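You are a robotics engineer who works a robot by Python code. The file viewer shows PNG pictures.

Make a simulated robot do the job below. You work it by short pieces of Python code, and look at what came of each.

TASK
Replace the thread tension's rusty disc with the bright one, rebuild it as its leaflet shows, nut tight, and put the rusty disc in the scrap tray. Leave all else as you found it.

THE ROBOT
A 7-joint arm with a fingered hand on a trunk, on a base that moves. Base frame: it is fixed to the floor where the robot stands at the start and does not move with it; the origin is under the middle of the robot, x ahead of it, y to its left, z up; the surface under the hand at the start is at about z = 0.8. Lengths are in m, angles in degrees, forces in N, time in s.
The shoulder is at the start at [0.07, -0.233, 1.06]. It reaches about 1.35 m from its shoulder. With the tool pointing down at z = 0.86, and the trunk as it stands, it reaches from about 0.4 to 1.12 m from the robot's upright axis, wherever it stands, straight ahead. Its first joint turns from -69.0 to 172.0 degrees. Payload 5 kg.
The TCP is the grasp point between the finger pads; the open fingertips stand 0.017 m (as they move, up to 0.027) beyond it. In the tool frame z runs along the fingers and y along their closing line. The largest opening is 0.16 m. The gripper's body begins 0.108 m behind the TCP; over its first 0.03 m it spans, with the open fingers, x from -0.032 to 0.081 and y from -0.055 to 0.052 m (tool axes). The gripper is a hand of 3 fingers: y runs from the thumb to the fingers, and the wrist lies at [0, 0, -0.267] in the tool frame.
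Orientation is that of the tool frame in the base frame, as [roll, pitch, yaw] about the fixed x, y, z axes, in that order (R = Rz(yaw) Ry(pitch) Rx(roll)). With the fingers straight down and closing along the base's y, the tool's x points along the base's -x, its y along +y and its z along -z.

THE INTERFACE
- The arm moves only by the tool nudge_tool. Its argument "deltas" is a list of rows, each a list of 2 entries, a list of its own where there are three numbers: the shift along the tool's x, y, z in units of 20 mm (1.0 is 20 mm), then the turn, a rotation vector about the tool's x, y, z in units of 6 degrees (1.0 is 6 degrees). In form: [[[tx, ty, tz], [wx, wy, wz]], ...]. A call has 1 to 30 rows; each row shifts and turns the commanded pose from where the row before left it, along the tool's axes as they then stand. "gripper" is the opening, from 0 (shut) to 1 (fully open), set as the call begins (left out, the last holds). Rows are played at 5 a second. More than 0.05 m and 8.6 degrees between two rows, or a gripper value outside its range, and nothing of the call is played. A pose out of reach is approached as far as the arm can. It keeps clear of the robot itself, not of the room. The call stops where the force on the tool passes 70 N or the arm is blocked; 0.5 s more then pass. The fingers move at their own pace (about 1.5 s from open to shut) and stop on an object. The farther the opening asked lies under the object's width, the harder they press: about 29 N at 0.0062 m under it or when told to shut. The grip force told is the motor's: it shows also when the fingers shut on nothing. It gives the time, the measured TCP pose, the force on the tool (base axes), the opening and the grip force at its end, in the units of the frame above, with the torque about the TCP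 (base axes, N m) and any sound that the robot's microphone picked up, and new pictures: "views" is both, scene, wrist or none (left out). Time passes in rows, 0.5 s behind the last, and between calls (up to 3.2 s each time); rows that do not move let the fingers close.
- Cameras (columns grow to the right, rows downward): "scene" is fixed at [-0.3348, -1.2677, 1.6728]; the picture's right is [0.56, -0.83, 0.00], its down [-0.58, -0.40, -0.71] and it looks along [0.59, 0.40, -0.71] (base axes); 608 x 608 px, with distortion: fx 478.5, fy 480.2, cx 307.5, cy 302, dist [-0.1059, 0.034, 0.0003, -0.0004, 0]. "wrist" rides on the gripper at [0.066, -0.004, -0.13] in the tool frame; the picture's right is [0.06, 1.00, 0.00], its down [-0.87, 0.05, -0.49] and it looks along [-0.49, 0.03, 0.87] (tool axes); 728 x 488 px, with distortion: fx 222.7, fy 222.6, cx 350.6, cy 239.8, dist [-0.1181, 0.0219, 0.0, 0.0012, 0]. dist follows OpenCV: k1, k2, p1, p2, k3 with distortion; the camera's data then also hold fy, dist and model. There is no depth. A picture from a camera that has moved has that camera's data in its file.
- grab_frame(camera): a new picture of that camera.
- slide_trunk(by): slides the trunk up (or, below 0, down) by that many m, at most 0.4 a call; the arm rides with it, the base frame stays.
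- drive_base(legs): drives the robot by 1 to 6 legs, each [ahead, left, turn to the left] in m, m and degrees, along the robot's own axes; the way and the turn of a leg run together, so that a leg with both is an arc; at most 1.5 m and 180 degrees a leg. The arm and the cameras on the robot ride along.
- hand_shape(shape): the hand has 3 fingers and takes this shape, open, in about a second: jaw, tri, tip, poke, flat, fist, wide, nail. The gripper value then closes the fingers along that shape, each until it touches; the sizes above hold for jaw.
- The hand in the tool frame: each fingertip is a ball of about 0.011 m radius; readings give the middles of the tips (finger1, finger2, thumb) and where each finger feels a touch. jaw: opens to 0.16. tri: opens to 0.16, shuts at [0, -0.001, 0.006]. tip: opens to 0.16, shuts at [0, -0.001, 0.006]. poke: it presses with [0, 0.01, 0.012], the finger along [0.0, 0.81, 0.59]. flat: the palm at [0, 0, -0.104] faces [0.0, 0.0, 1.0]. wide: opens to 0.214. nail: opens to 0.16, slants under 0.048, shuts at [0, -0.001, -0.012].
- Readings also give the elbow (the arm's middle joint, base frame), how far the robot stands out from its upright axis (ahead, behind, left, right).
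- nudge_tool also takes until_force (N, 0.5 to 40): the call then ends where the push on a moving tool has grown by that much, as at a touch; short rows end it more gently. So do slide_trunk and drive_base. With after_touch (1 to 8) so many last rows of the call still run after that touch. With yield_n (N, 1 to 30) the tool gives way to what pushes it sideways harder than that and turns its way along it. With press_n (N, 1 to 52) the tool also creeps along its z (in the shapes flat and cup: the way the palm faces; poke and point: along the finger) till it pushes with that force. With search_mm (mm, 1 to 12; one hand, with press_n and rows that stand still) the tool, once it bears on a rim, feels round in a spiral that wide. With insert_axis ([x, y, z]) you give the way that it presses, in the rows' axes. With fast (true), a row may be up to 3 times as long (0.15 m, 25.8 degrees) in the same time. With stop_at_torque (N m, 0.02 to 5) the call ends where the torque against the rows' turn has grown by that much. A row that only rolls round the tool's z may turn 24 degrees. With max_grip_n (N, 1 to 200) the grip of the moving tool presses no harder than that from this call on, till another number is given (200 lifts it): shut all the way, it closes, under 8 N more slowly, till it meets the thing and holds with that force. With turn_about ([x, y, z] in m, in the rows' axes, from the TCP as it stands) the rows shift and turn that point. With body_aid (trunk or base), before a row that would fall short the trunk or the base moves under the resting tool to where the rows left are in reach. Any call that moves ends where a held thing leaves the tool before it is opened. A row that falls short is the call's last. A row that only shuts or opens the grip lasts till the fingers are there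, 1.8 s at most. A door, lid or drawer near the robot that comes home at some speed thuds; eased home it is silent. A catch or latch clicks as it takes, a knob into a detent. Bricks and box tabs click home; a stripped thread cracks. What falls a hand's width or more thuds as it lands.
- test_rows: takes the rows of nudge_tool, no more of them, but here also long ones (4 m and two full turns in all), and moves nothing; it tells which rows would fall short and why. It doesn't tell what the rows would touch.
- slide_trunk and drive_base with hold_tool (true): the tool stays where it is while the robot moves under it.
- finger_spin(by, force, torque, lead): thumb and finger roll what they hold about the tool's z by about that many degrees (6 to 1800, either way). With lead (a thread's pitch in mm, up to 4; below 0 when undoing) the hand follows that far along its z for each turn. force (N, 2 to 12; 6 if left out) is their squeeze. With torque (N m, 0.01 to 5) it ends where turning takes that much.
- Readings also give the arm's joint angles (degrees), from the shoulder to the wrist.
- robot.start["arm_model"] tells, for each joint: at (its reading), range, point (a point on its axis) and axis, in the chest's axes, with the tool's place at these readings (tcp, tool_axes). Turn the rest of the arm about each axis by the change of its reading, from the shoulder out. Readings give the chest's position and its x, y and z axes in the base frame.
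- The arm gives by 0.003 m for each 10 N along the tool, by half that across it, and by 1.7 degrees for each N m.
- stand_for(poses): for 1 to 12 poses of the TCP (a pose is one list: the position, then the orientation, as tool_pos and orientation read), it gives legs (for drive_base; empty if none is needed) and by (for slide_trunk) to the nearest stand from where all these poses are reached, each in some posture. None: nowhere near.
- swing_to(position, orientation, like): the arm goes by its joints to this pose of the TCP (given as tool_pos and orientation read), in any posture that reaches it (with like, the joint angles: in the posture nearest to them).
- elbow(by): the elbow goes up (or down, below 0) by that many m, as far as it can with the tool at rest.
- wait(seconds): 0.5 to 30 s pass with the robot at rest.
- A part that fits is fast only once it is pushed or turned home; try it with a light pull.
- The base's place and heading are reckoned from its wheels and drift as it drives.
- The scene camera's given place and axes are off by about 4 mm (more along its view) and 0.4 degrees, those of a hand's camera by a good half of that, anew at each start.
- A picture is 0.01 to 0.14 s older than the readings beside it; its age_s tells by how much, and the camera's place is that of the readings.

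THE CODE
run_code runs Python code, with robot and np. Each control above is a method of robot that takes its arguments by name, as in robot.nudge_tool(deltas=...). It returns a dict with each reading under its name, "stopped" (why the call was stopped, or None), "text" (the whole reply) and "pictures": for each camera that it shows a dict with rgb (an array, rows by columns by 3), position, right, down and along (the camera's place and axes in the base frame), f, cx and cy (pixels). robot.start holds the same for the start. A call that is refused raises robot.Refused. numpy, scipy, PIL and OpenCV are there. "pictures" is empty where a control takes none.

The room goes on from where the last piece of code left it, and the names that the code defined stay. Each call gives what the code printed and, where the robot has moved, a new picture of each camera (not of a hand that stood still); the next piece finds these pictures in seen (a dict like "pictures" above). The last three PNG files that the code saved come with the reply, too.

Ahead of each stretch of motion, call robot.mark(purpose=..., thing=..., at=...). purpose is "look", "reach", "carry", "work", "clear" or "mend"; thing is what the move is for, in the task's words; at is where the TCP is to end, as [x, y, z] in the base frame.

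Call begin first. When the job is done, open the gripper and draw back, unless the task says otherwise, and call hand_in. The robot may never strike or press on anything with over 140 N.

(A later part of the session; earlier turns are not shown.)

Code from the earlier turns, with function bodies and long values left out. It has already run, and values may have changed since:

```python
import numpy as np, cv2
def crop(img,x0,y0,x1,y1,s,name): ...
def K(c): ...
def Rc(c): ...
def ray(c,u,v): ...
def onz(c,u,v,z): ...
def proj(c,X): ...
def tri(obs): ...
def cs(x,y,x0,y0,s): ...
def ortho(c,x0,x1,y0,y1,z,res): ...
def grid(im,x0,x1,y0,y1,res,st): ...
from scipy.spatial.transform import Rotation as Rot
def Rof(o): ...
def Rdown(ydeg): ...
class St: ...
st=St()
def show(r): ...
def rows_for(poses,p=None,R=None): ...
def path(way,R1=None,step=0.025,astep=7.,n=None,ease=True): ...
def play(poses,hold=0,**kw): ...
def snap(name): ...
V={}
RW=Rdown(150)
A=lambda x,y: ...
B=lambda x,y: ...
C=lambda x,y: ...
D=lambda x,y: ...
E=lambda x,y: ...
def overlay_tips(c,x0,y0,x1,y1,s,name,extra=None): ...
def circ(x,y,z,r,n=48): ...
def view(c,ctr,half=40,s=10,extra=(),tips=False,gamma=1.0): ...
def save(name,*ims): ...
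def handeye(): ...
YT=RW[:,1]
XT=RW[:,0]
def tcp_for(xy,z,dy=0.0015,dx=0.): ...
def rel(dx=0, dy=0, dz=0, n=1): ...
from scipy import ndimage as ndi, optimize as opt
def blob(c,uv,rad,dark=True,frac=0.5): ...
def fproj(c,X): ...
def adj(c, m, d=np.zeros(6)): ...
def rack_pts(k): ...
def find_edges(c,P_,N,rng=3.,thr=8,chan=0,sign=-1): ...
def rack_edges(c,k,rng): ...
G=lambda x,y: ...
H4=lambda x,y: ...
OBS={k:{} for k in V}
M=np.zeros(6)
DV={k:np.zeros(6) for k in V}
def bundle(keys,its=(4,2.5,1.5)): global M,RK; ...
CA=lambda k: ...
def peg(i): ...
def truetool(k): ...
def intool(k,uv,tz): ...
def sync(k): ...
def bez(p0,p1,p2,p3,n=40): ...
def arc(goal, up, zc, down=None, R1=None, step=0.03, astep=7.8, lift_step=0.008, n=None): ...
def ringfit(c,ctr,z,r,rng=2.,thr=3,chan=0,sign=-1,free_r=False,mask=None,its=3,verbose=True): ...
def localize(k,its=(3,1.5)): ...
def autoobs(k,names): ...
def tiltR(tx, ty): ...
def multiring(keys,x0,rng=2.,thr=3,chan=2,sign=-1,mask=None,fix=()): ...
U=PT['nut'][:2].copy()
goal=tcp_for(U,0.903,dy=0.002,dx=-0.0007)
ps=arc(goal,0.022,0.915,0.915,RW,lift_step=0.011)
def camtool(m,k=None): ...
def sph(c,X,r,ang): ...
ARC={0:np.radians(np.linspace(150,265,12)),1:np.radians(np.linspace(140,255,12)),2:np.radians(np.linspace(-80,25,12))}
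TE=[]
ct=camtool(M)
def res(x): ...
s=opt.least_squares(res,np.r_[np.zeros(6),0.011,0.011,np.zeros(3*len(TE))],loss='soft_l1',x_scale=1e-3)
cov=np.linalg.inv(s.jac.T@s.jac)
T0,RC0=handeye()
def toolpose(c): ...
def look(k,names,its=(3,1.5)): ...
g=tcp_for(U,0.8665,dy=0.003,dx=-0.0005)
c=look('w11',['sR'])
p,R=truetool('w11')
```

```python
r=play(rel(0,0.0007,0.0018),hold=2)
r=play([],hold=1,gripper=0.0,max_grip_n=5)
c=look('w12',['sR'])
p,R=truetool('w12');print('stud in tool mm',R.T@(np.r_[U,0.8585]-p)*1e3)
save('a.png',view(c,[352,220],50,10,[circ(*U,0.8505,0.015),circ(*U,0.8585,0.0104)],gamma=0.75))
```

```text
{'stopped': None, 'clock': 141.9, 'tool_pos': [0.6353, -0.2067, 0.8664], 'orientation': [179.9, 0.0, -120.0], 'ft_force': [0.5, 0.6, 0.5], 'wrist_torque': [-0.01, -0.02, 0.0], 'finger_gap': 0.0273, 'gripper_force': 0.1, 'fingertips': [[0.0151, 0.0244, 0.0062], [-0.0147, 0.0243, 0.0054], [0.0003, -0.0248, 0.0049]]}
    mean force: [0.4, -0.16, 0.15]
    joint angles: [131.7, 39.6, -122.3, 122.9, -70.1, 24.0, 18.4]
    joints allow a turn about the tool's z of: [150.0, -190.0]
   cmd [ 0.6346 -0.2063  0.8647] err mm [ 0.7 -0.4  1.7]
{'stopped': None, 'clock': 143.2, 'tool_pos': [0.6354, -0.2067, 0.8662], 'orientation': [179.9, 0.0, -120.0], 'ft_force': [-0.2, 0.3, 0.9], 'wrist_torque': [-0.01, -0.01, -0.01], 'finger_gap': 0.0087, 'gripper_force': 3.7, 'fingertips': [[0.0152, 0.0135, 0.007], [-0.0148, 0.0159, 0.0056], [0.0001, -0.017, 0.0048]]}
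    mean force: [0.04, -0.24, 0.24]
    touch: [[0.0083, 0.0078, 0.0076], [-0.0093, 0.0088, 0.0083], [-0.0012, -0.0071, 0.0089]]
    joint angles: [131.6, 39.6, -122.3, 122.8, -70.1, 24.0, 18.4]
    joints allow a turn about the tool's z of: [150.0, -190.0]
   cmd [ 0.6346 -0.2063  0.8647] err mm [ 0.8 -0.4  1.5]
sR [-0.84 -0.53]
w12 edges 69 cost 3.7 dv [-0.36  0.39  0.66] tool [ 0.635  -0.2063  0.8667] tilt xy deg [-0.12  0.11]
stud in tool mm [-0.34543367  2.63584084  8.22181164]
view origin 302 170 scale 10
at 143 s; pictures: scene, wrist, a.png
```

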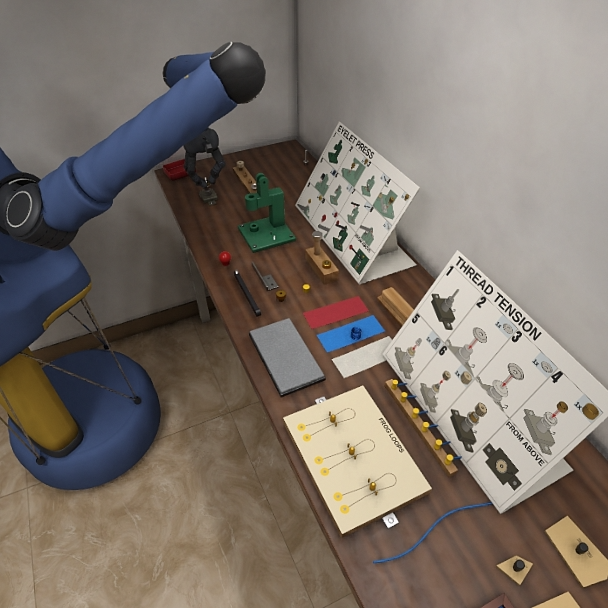

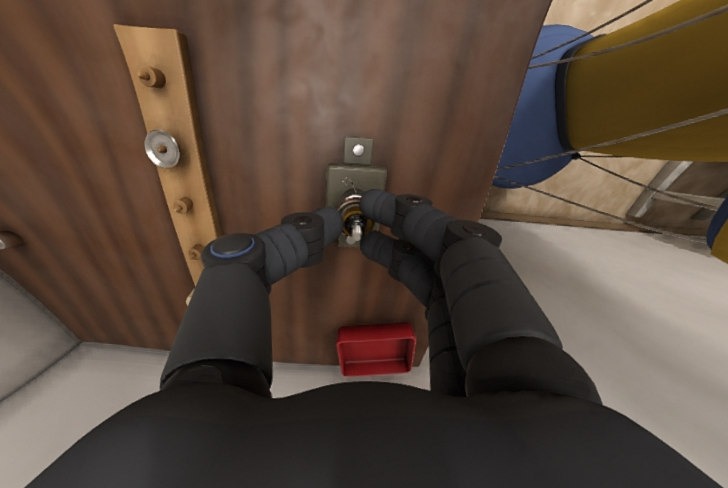

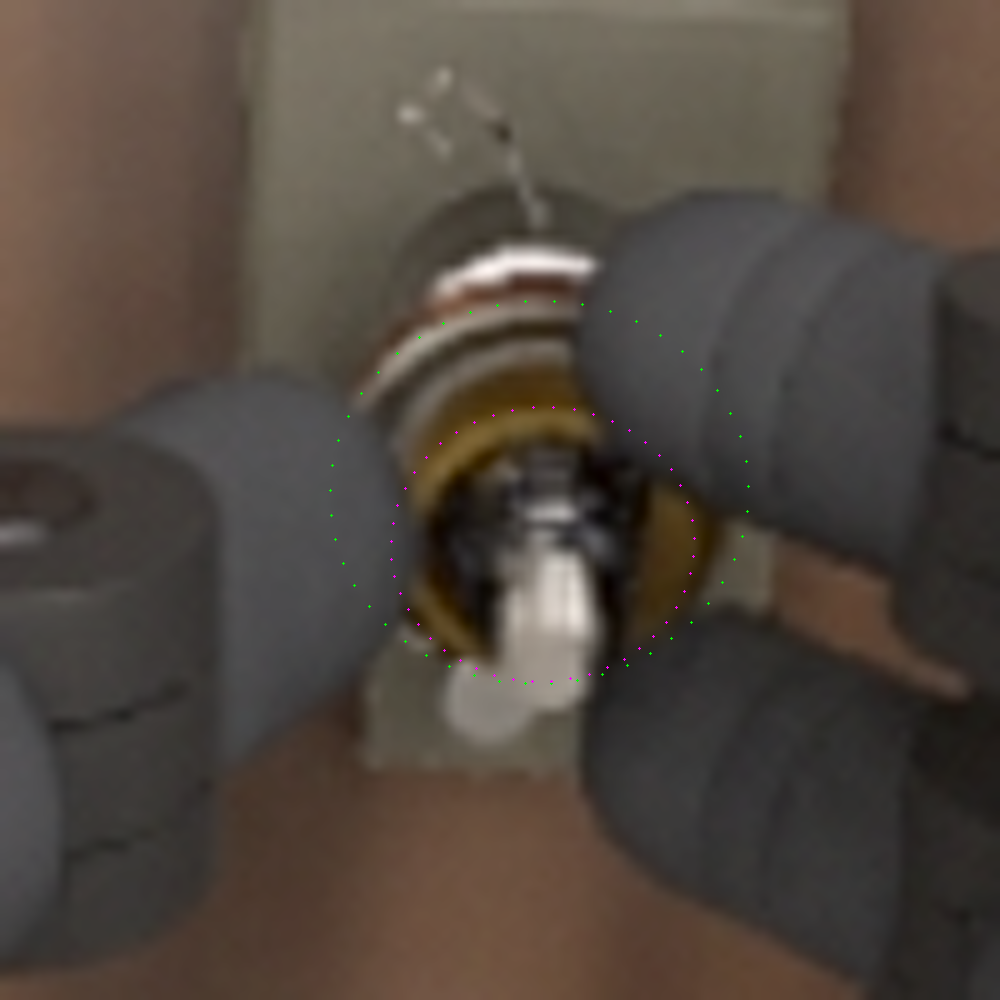

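```python
robot.mark(purpose='carry',thing='the brass cup with its spring, to a rack peg',at=list(tcp_for(peg(4),0.839,dy=0.003)))
p0=st.p.copy()
r=play([(p0+[0,0,z],st.R) for z in (0.002,0.006,0.012,0.019,0.027,0.035,0.042,0.046)])
c=look('w13',['sR'])
save('a.png',view(c,[352,215],50,10,[circ(*U,0.8505,0.015)],gamma=0.75))
```

```text
{'stopped': 'stopped in row 7: the held thing left the tool; the commanded pose is now the measured one', 'clock': 145.0, 'tool_pos': [0.6345, -0.2078, 0.8922], 'orientation': [179.9, 0.0, -120.0], 'ft_force': [0.5, 0.1, 0.5], 'wrist_torque': [0.0, -0.02, -0.05], 'finger_gap': 0.0, 'gripper_force': 4.0, 'fingertips': [[0.0145, 0.0085, 0.0064], [-0.0147, 0.0094, 0.007], [0.0004, -0.0106, 0.0051]]}
    joint angles: [133.6, 39.6, -121.7, 122.2, -71.2, 26.4, 17.7]
    joints allow a turn about the tool's z of: [150.0, -190.0]
    stopped in row 7: the held thing left the tool; the commanded pose is now the measured one
   cmd [ 0.6346 -0.2063  0.9107] err mm [ -0.1  -1.5 -18.5]
sR [-0.03 -0.58]
w13 edges 73 cost 3.7 dv [ 0.2   0.43 -0.18] tool [ 0.6349 -0.2067  0.893 ] tilt xy deg [-0.18  0.12]
view origin 302 165 scale 10
at 145 s; pictures: scene, wrist, a.png
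```

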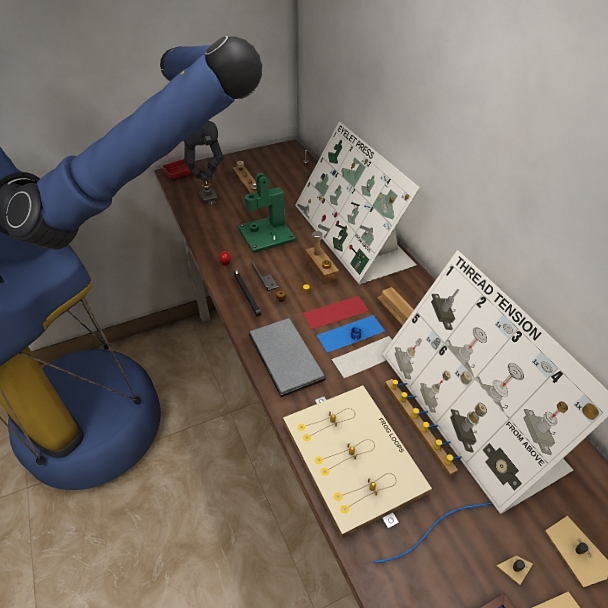

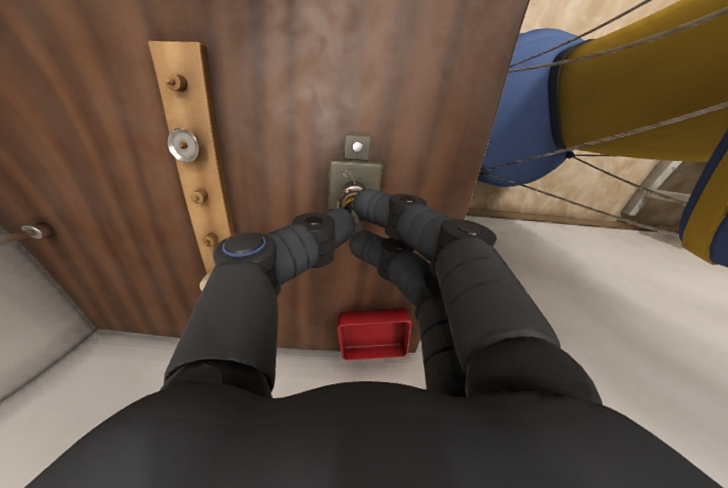

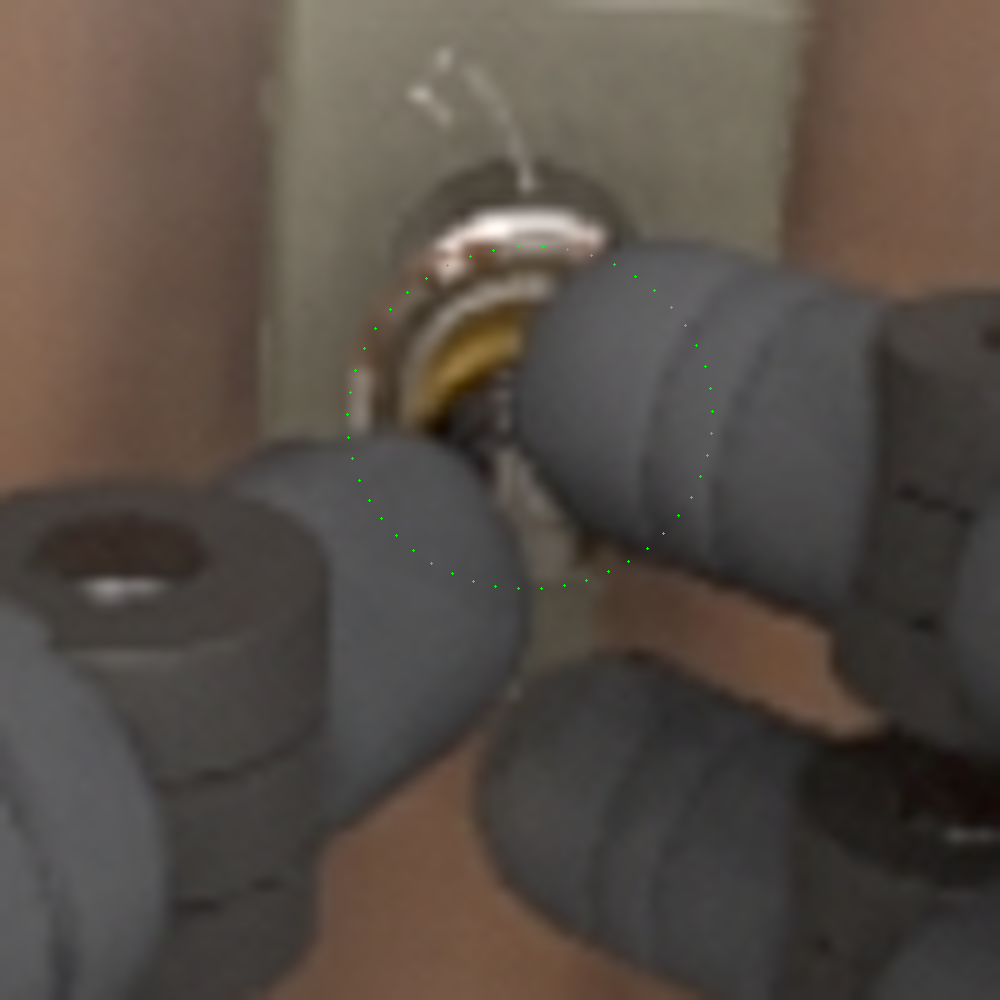

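```python
st.p=truetool('w13')[0]
g=tcp_for(U,0.8562,dy=0.0025,dx=-0.0004)
robot.mark(purpose='mend',thing='the good upper disc with cup and spring on it',at=list(g))
r=play([(st.p.copy(),st.R)]+path([g],step=0.011),gripper=0.22)
c=look('w14',['sR'])
p,R=truetool('w14');print('rim in tool mm',R.T@(np.r_[U,0.85]-p)*1e3)
save('a.png',view(c,[352,220],50,10,[circ(*U,0.8507,0.0148),circ(*U,0.8585,0.0104),circ(*U,0.8437,0.0148)],gamma=0.75))
```

```text
{'stopped': None, 'clock': 147.2, 'tool_pos': [0.6334, -0.2067, 0.8572], 'orientation': [179.8, 0.0, -119.9], 'ft_force': [0.1, 0.3, -0.4], 'wrist_torque': [-0.05, -0.02, 0.04], 'finger_gap': 0.0349, 'gripper_force': 0.0, 'fingertips': [[0.0141, 0.0283, 0.0061], [-0.0147, 0.027, 0.0054], [-0.0001, -0.0294, 0.0049]]}
    joint angles: [130.9, 39.6, -122.8, 123.2, -69.4, 22.9, 18.8]
    joints allow a turn about the tool's z of: [150.0, -190.0]
   cmd [ 0.6348 -0.2063  0.8562] err mm [-1.4 -0.4  1. ]
sR [ 0.01 -2.62]
w14 edges 62 cost 5.5 dv [0.7  1.46 0.61] tool [ 0.6339 -0.2056  0.8564] tilt xy deg [-0.2   0.12]
rim in tool mm [-0.27551194  1.34954097  6.410179  ]
view origin 302 170 scale 10
at 147 s; pictures: scene, wrist, a.png
```

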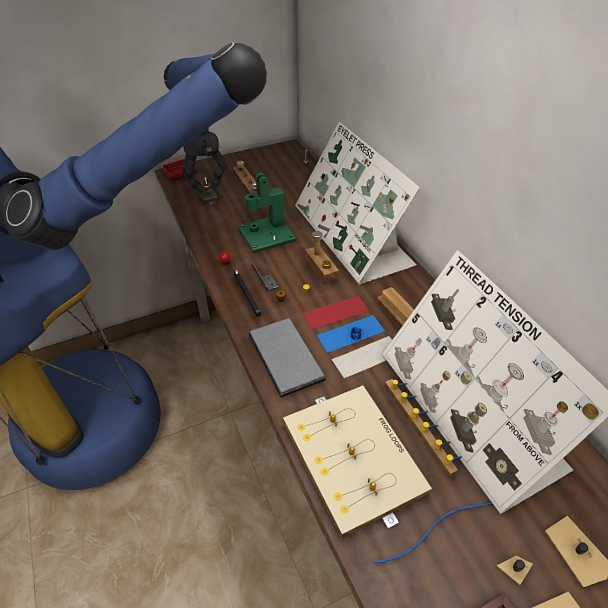

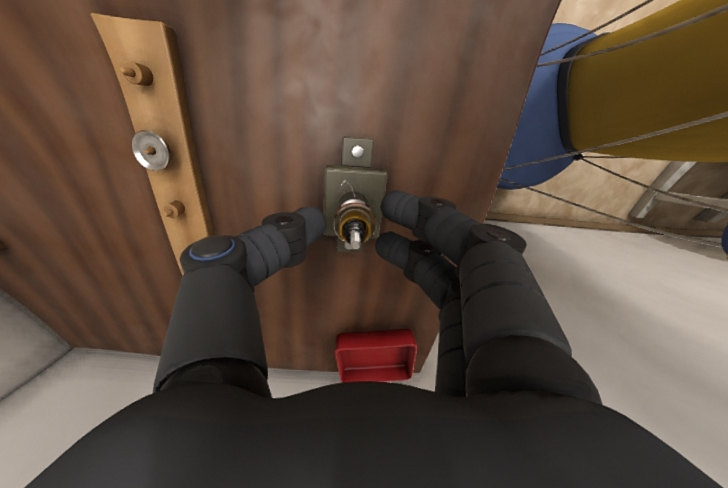

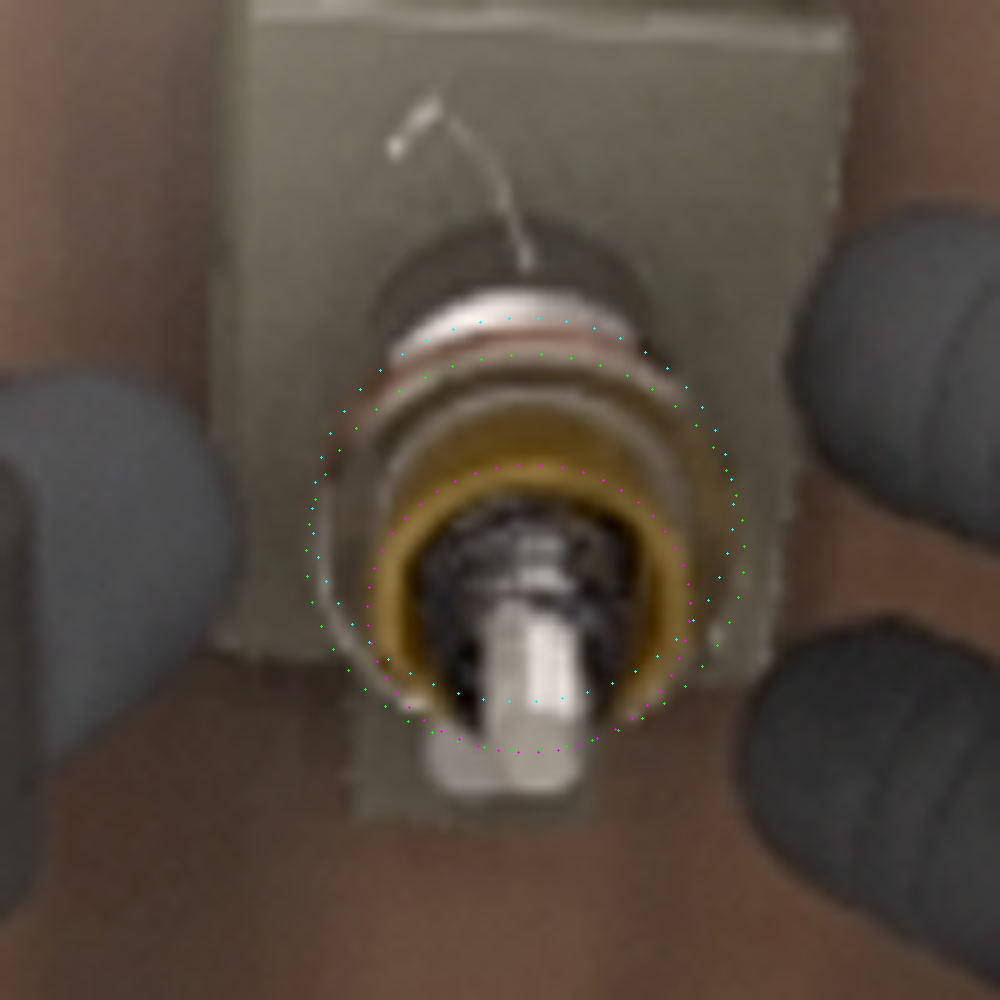

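```python
r=play(rel(0,-0.0005,0),gripper=0.0,max_grip_n=7,hold=4)
print(r.get('touch'))
robot.mark(purpose='carry',thing='the good upper disc with cup and spring, to a rack peg',at=list(tcp_for(peg(4),0.830,dy=0.002)))
tz=np.array(r['touch'])[:,2] if r.get('touch') is not None else None
if tz is not None and len(tz)>=3 and tz.max()<0.0095:
    p0=st.p.copy()
    r=play([(p0+[0,0,z],st.R) for z in (0.002,0.005,0.009,0.013,0.016)],hold=2)
c=look('w15',['sR'])
p,R=truetool('w15');print('stud in tool mm',R.T@(np.r_[U,p[2]-0.006]-p)*1e3)
save('a.png',view(c,[352,220],50,10,[circ(*U,0.8437,0.0145)],gamma=0.75))
```

```text
{'stopped': None, 'clock': 149.1, 'tool_pos': [0.6337, -0.2067, 0.8572], 'orientation': [179.8, 0.0, -120.0], 'ft_force': [0.3, 0.2, 1.2], 'wrist_torque': [0.0, -0.01, 0.0], 'finger_gap': 0.0202, 'gripper_force': 7.3, 'fingertips': [[0.0152, 0.0198, 0.0057], [-0.015, 0.0205, 0.0056], [-0.0005, -0.021, 0.0048]]}
    mean force: [-0.26, -0.23, 0.75]
    touch: [[0.0094, 0.0126, 0.0062], [-0.0102, 0.0133, 0.0049], [-0.0015, -0.0124, 0.0071]]
    joint angles: [130.9, 39.6, -122.8, 123.2, -69.4, 22.8, 18.7]
    joints allow a turn about the tool's z of: [150.0, -190.0]
   cmd [ 0.6352 -0.2065  0.8562] err mm [-1.5 -0.2  1. ]
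[[0.0094, 0.0126, 0.0062], [-0.0102, 0.0133, 0.0049], [-0.0015, -0.0124, 0.0071]]
{'stopped': None, 'clock': 151.0, 'tool_pos': [0.634, -0.2069, 0.8717], 'orientation': [179.8, 0.0, -120.0], 'ft_force': [-0.4, 0.2, -0.3], 'wrist_torque': [0.0, 0.02, 0.04], 'finger_gap': 0.014, 'gripper_force': 5.6, 'fingertips': [[0.0146, 0.0146, 0.0054], [-0.0145, 0.0158, 0.0043], [0.0001, -0.0163, 0.0035]]}
    mean force: [-0.05, 0.17, -0.11]
    touch: [[0.0071, 0.0099, 0.0038], [-0.0082, 0.0101, 0.005], [-0.0001, -0.0075, 0.0057]]
    joint angles: [131.9, 39.7, -122.2, 122.9, -70.3, 24.2, 18.4]
    joints allow a turn about the tool's z of: [150.0, -190.0]
   cmd [ 0.6352 -0.2065  0.8722] err mm [-1.2 -0.4 -0.5]
sR [-0.44 -0.09]
w15 edges 69 cost 2.3 dv [-0.14  0.15  0.29] tool [ 0.6345 -0.2063  0.8711] tilt xy deg [-0.17  0.06]
stud in tool mm [-0.5626309   2.18588622  6.00653255]
view origin 302 170 scale 10
at 151 s; pictures: scene, wrist, a.png
```

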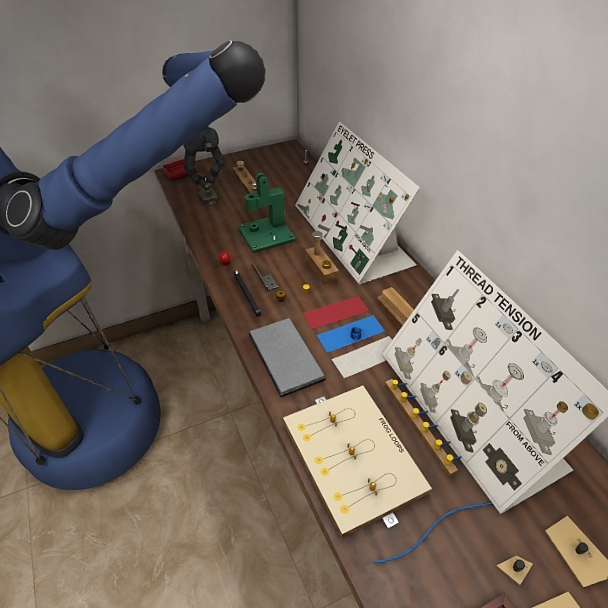

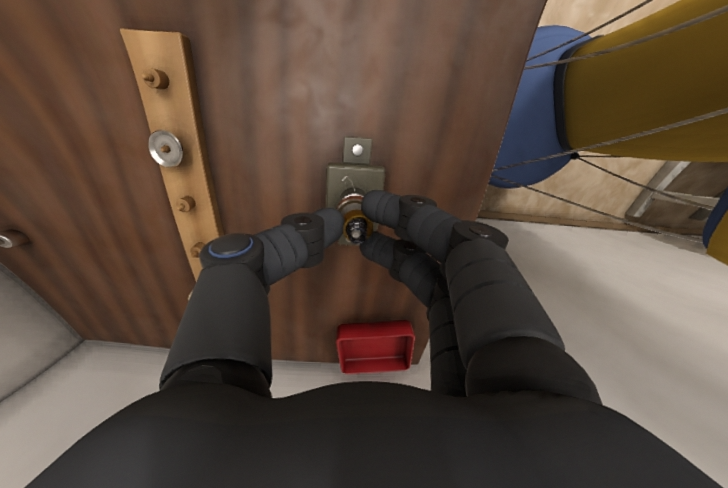

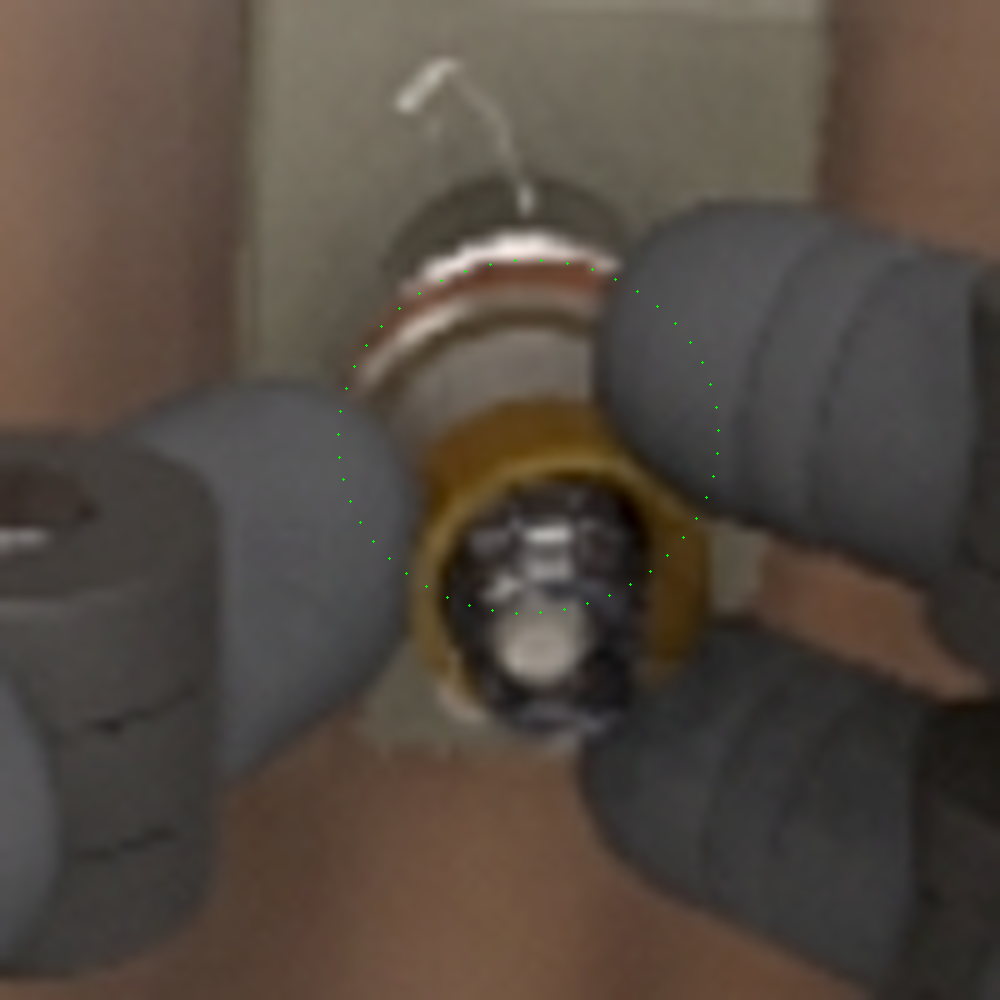

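```python
robot.mark(purpose='carry',thing='the brass cup with its spring, to a rack peg',at=list(tcp_for(peg(4),0.833,dy=0.002)))
p0=st.p.copy()
r=play([(p0+[0,0,z],st.R) for z in np.arange(0.003,0.0301,0.003)],until_force=2.0)
c=look('w16',['sR'])
p,R=truetool('w16');print('stud in tool mm',R.T@(np.r_[U,p[2]-0.006]-p)*1e3)
save('a.png',view(c,[352,215],50,10,[circ(*U,0.8437,0.0145),circ(*U,0.850,0.0145)],gamma=0.75))
```

```text
{'stopped': None, 'clock': 153.4, 'tool_pos': [0.6338, -0.2075, 0.9021], 'orientation': [179.8, 0.0, -120.0], 'ft_force': [-0.4, 0.1, 1.0], 'wrist_torque': [0.0, 0.0, -0.03], 'finger_gap': 0.0106, 'gripper_force': 7.3, 'fingertips': [[0.0152, 0.0133, 0.0053], [-0.0151, 0.0148, 0.006], [0.0004, -0.0163, 0.0045]]}
    touch: [[0.0078, 0.0095, 0.0054], [-0.008, 0.0102, 0.0044], [-0.0005, -0.0069, 0.0051]]
    joint angles: [134.3, 39.6, -121.5, 122.0, -71.7, 27.3, 17.4]
    joints allow a turn about the tool's z of: [150.0, -190.0]
   cmd [ 0.6352 -0.2065  0.9022] err mm [-1.4 -1.  -0.1]
sR [ 1.5  -0.57]
w16 edges 67 cost 4.5 dv [ 1.25 -0.17  0.2 ] tool [ 0.6344 -0.2072  0.902 ] tilt xy deg [-0.23  0.19]
stud in tool mm [-1.41493056  2.57869285  6.01487786]
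view origin 302 165 scale 10
at 153 s; pictures: scene, wrist, a.png
```

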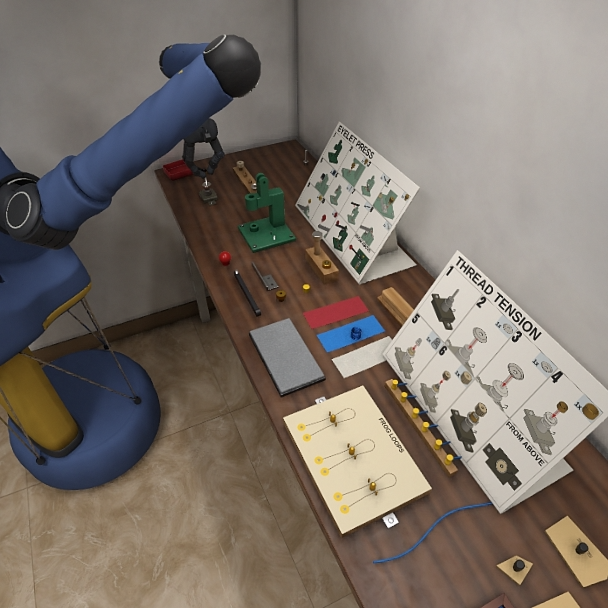

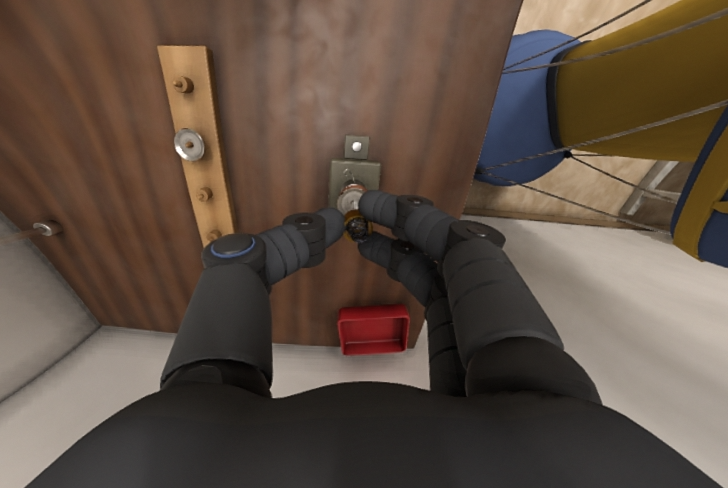

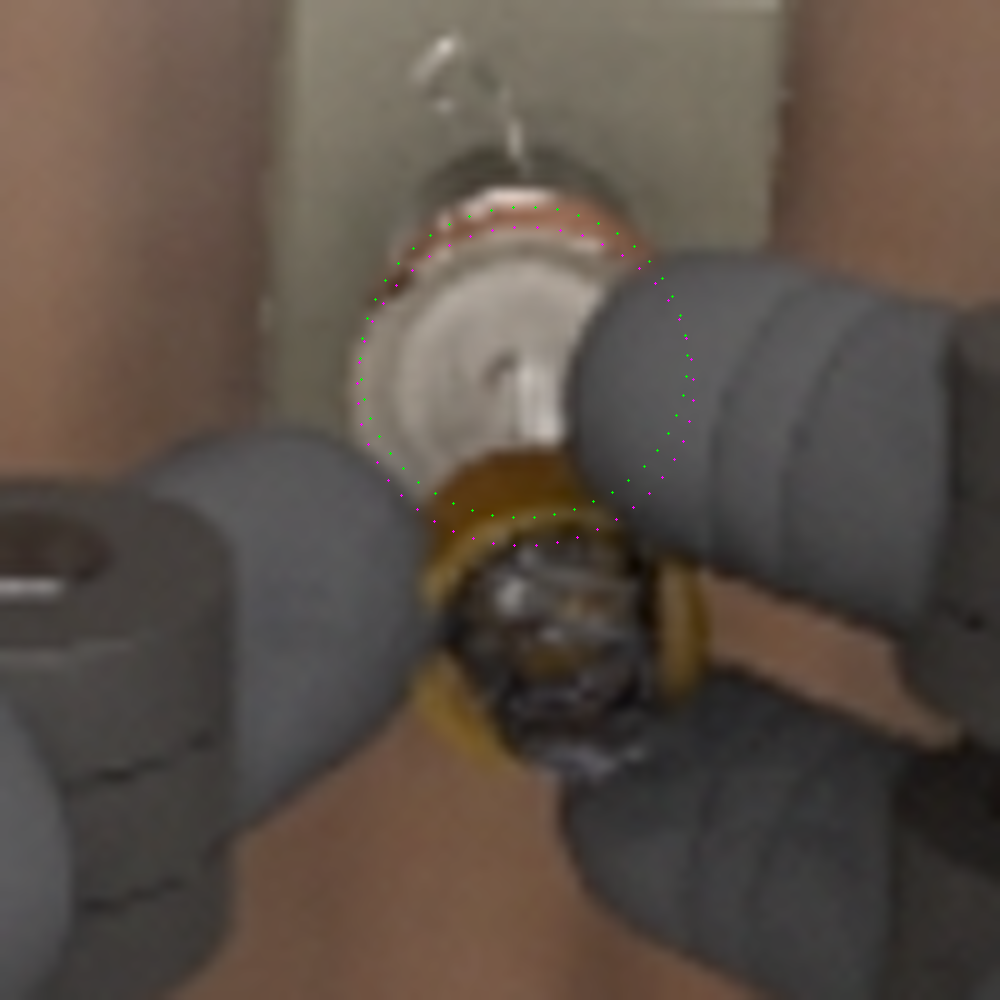

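```python
cup_t=intool('w16',cs(560,645,302,165,10),0.002);print(cup_t)
st.p=truetool('w16')[0];st.R=tiltR(-0.15,0.1)@RW
goal=tcp_for(peg(4),0.8455,dy=cup_t[1],dx=cup_t[0])
ps=arc(goal,0,0.905,0.90,RW,step=0.02)
r=play(ps,hold=1)
c=look('w17',['sL','p3sh'])
def held(k,t,r,tz): 
    p,R=truetool(k);return circ(t[0],t[1],tz,r)@R.T+p
save('a.png',view(c,[352,215],45,11,[circ(*peg(4),0.82,0.006),held('w17',cup_t,0.0104,0.002),held('w17',cup_t,0.0104,0.012)],gamma=0.7))
save('b.png',view(c,[640,90],85,7))
```

```text
[-0.00079827  0.00355632  0.002     ]
{'stopped': None, 'clock': 156.4, 'tool_pos': [0.8005, -0.2341, 0.8459], 'orientation': [-179.8, 0.3, -120.0], 'ft_force': [-0.3, -0.5, -0.4], 'wrist_torque': [0.0, 0.02, 0.02], 'finger_gap': 0.0109, 'gripper_force': 7.1, 'fingertips': [[0.0152, 0.0133, 0.0053], [-0.0151, 0.0148, 0.006], [0.0004, -0.0163, 0.0045]]}
    touch: [[0.008, 0.0092, 0.0051], [-0.0074, 0.0103, 0.0053], [0.0004, -0.0074, 0.0047]]
    joint angles: [125.6, 32.8, -127.3, 99.3, -69.0, 26.0, 1.6]
    joints allow a turn about the tool's z of: [170.0, -180.0]
   cmd [ 0.7993 -0.2351  0.8455] err mm [1.2 1.  0.4]
sL [1.15 0.75]
ring [ 0.77036 -0.27447  0.00596] n 60 rms 0.25
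p3sh [1.96 0.76]
w17 edges 44 cost 7.3 dv [ 0.89 -0.9   0.1 ] tool [ 0.8008 -0.2343  0.8464] tilt xy deg [0.07 0.12]
view origin 307 170 scale 11
view origin 555 5 scale 7
at 156 s; pictures: scene, wrist, a.png, b.png
```

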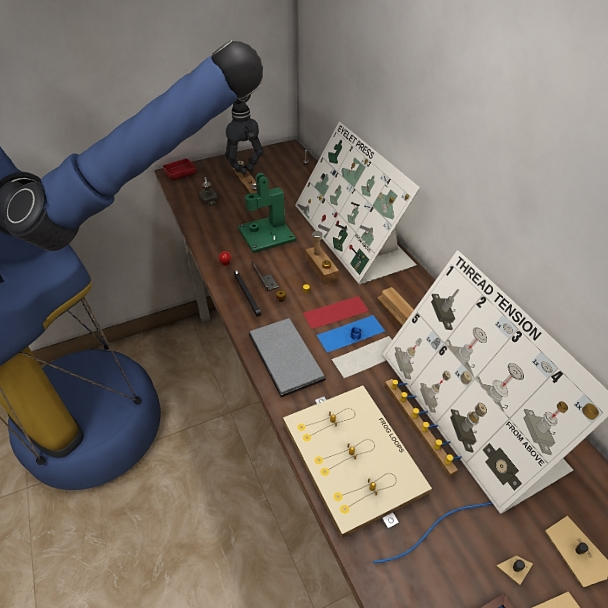

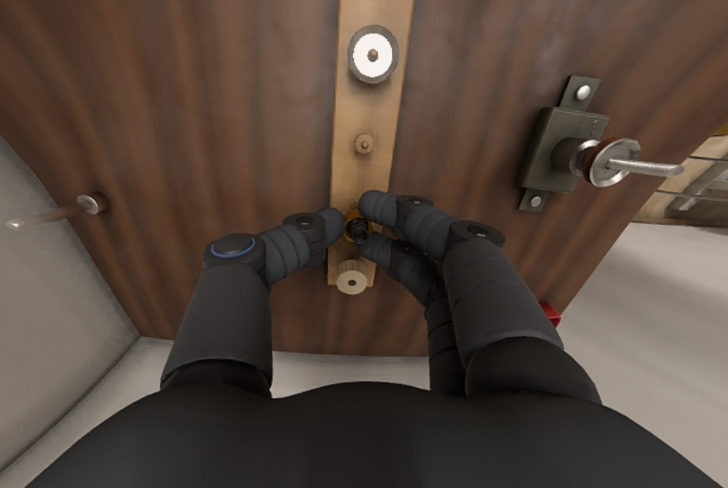

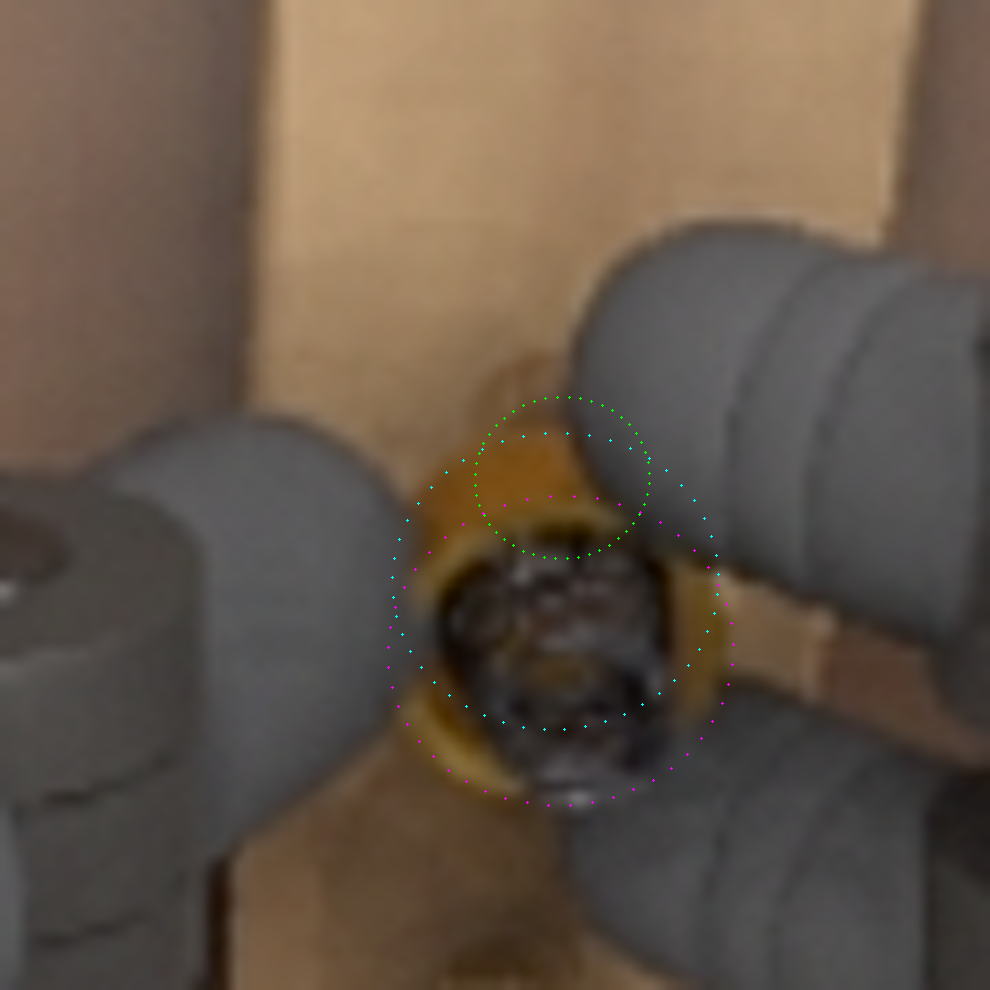

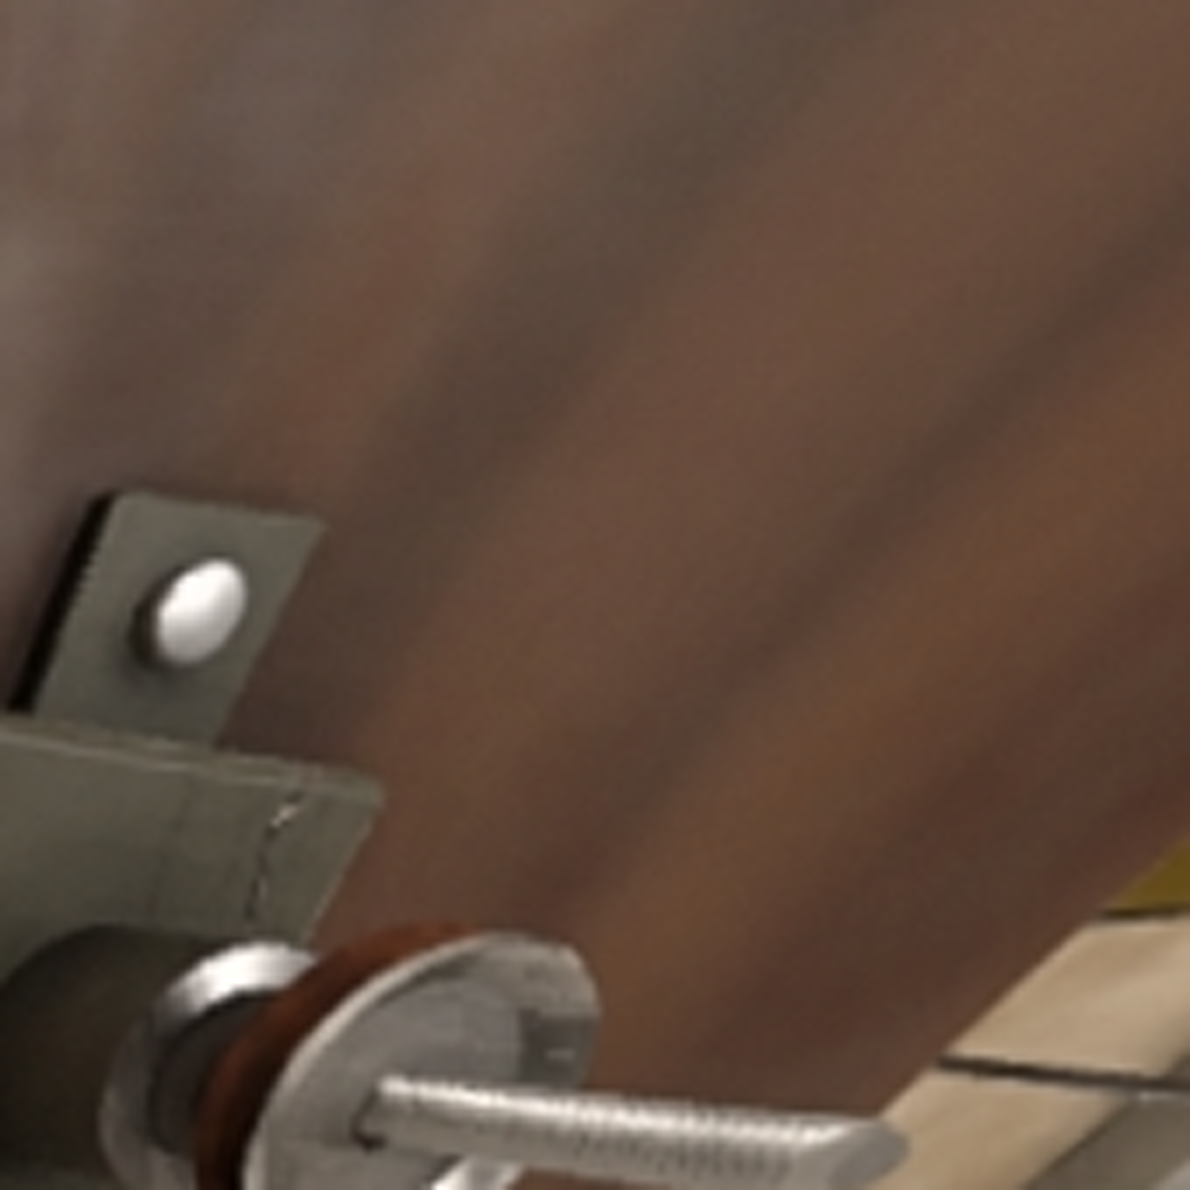

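```python
c=CA('w17');OBS['w17']['sR']=blob(V['w17'],(583,92),10);localize('w17');c=CA('w17')
p,R=truetool('w17')
for tz in (0.002,0.004):
    z=p[2]-tz
    x=ringfit(c,(p+R@cup_t)[:2],z,0.0101,chan=0,rng=1.5,free_r=True,mask=lambda t:(t>5)&(t<35)|(t>135)&(t<165)|(t>235)&(t<300))
    print(tz,'offset mm',RW.T[:2,:2]@(x[:2]-peg(4))*1e3,'in tool',R.T@(np.r_[x[:2],z]-p)*1e3)
print(tri([(c,*cs(857,1155,555,5,7)),(CA('w14'),*cs(537,750,302,170,10)),(CA('w11'),*cs(572,668,302,170,10))]))
ex=[circ(*U,0.8437,0.0145),circ(*U,0.8505,0.0145),circ(*U,0.8487,0.0035),circ(*U,0.879,0.003)]
save('a.png',view(c,[630,162],62,10,ex))
save('b.png',view(c,[372,55],32,16),view(c,[357,225],32,16,gamma=0.55))
```

```text
w17 edges 44 cost 10.2 dv [ 0.99 -0.89  0.35] tool [ 0.8008 -0.2343  0.8466] tilt xy deg [0.05 0.11]
ring [ 0.79853 -0.23192  0.01001] n 11 rms 0.11
0.002 offset mm [-1.50786588 -1.27940324] in tool [-0.87068057  3.17941371  2.0024101 ]
ring [ 0.79891 -0.23099  0.01016] n 11 rms 0.09
0.004 offset mm [-2.5045618  -1.14133595] in tool [-1.86344032  3.31541044  4.00450857]
(array([ 0.63261908, -0.20507789,  0.87689196]), [array([0. , 0.3]), array([0. , 0.3]), array([-0.1, -0.5])])
view origin 568 100 scale 10
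view origin 340 23 scale 16
view origin 325 193 scale 16
at 156 s; pictures: a.png
```

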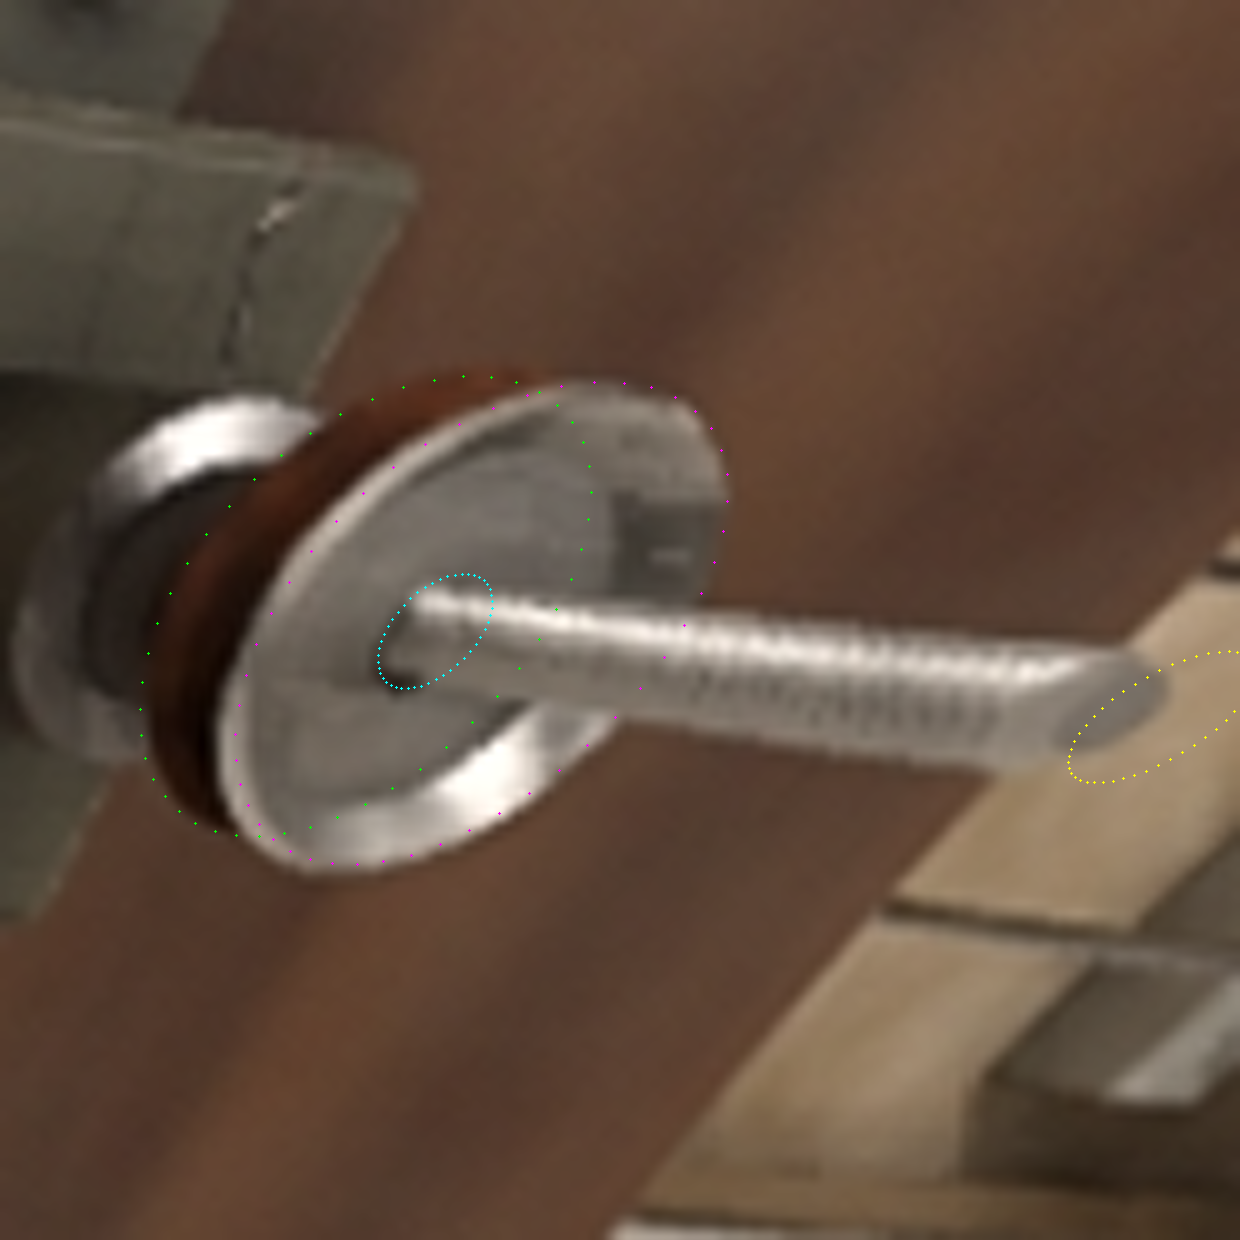

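```python
st.p=truetool('w17')[0]
g=st.p+0.0011*XT+0.0011*YT
ps=[(np.r_[g[:2],z],RW) for z in (0.8445,0.842,0.8395,0.837,0.835,0.833,0.8315)]
r=play(ps,until_force=2.5)
c=look('w18',['sL','p3sh'])
p,R=truetool('w18');print('peg in tool mm',R.T@(np.r_[peg(4),0.8205]-p)*1e3)
save('a.png',view(c,[352,215],45,11,[circ(*peg(4),0.8305,0.0101),circ(*peg(4),0.8205,0.0101)],gamma=0.7))
```

```text
{'stopped': "stopped in row 7: the force on the tool changed by as much as was asked; the commanded pose now lies on the row's line, as far along as the tool got", 'clock': 158.7, 'tool_pos': [0.7983, -0.2344, 0.8334], 'orientation': [-179.8, 0.3, -120.0], 'ft_force': [-0.3, 0.8, 0.4], 'wrist_torque': [0.0, -0.01, 0.01], 'finger_gap': 0.0107, 'gripper_force': 6.9, 'fingertips': [[0.0152, 0.0133, 0.0053], [-0.0151, 0.0148, 0.006], [0.0004, -0.0163, 0.0045]]}
    touch: [[0.0076, 0.0086, 0.0039], [-0.0075, 0.0103, 0.0045], [0.0004, -0.0069, 0.005]]
    joint angles: [124.6, 33.1, -127.3, 99.8, -68.6, 24.8, 2.0]
    joints allow a turn about the tool's z of: [170.0, -180.0]
    stopped in row 7: the force on the tool changed by as much as was asked; the commanded pose now lies on the row's line, as far along as the tool got
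   cmd [ 0.7993 -0.2347  0.8315] err mm [-1.   0.3  1.9]
sL [-0.74  0.48]
ring [ 0.77146 -0.27548  0.00599] n 60 rms 0.22
p3sh [-0.21  0.11]
w18 edges 39 cost 7.1 dv [-0.07 -0.06  0.4 ] tool [ 0.7994 -0.2348  0.8331] tilt xy deg [0.2 0.1]
peg in tool mm [-0.50296129  3.52324044 12.5986474 ]
view origin 307 170 scale 11
at 159 s; pictures: scene, wrist, a.png
```

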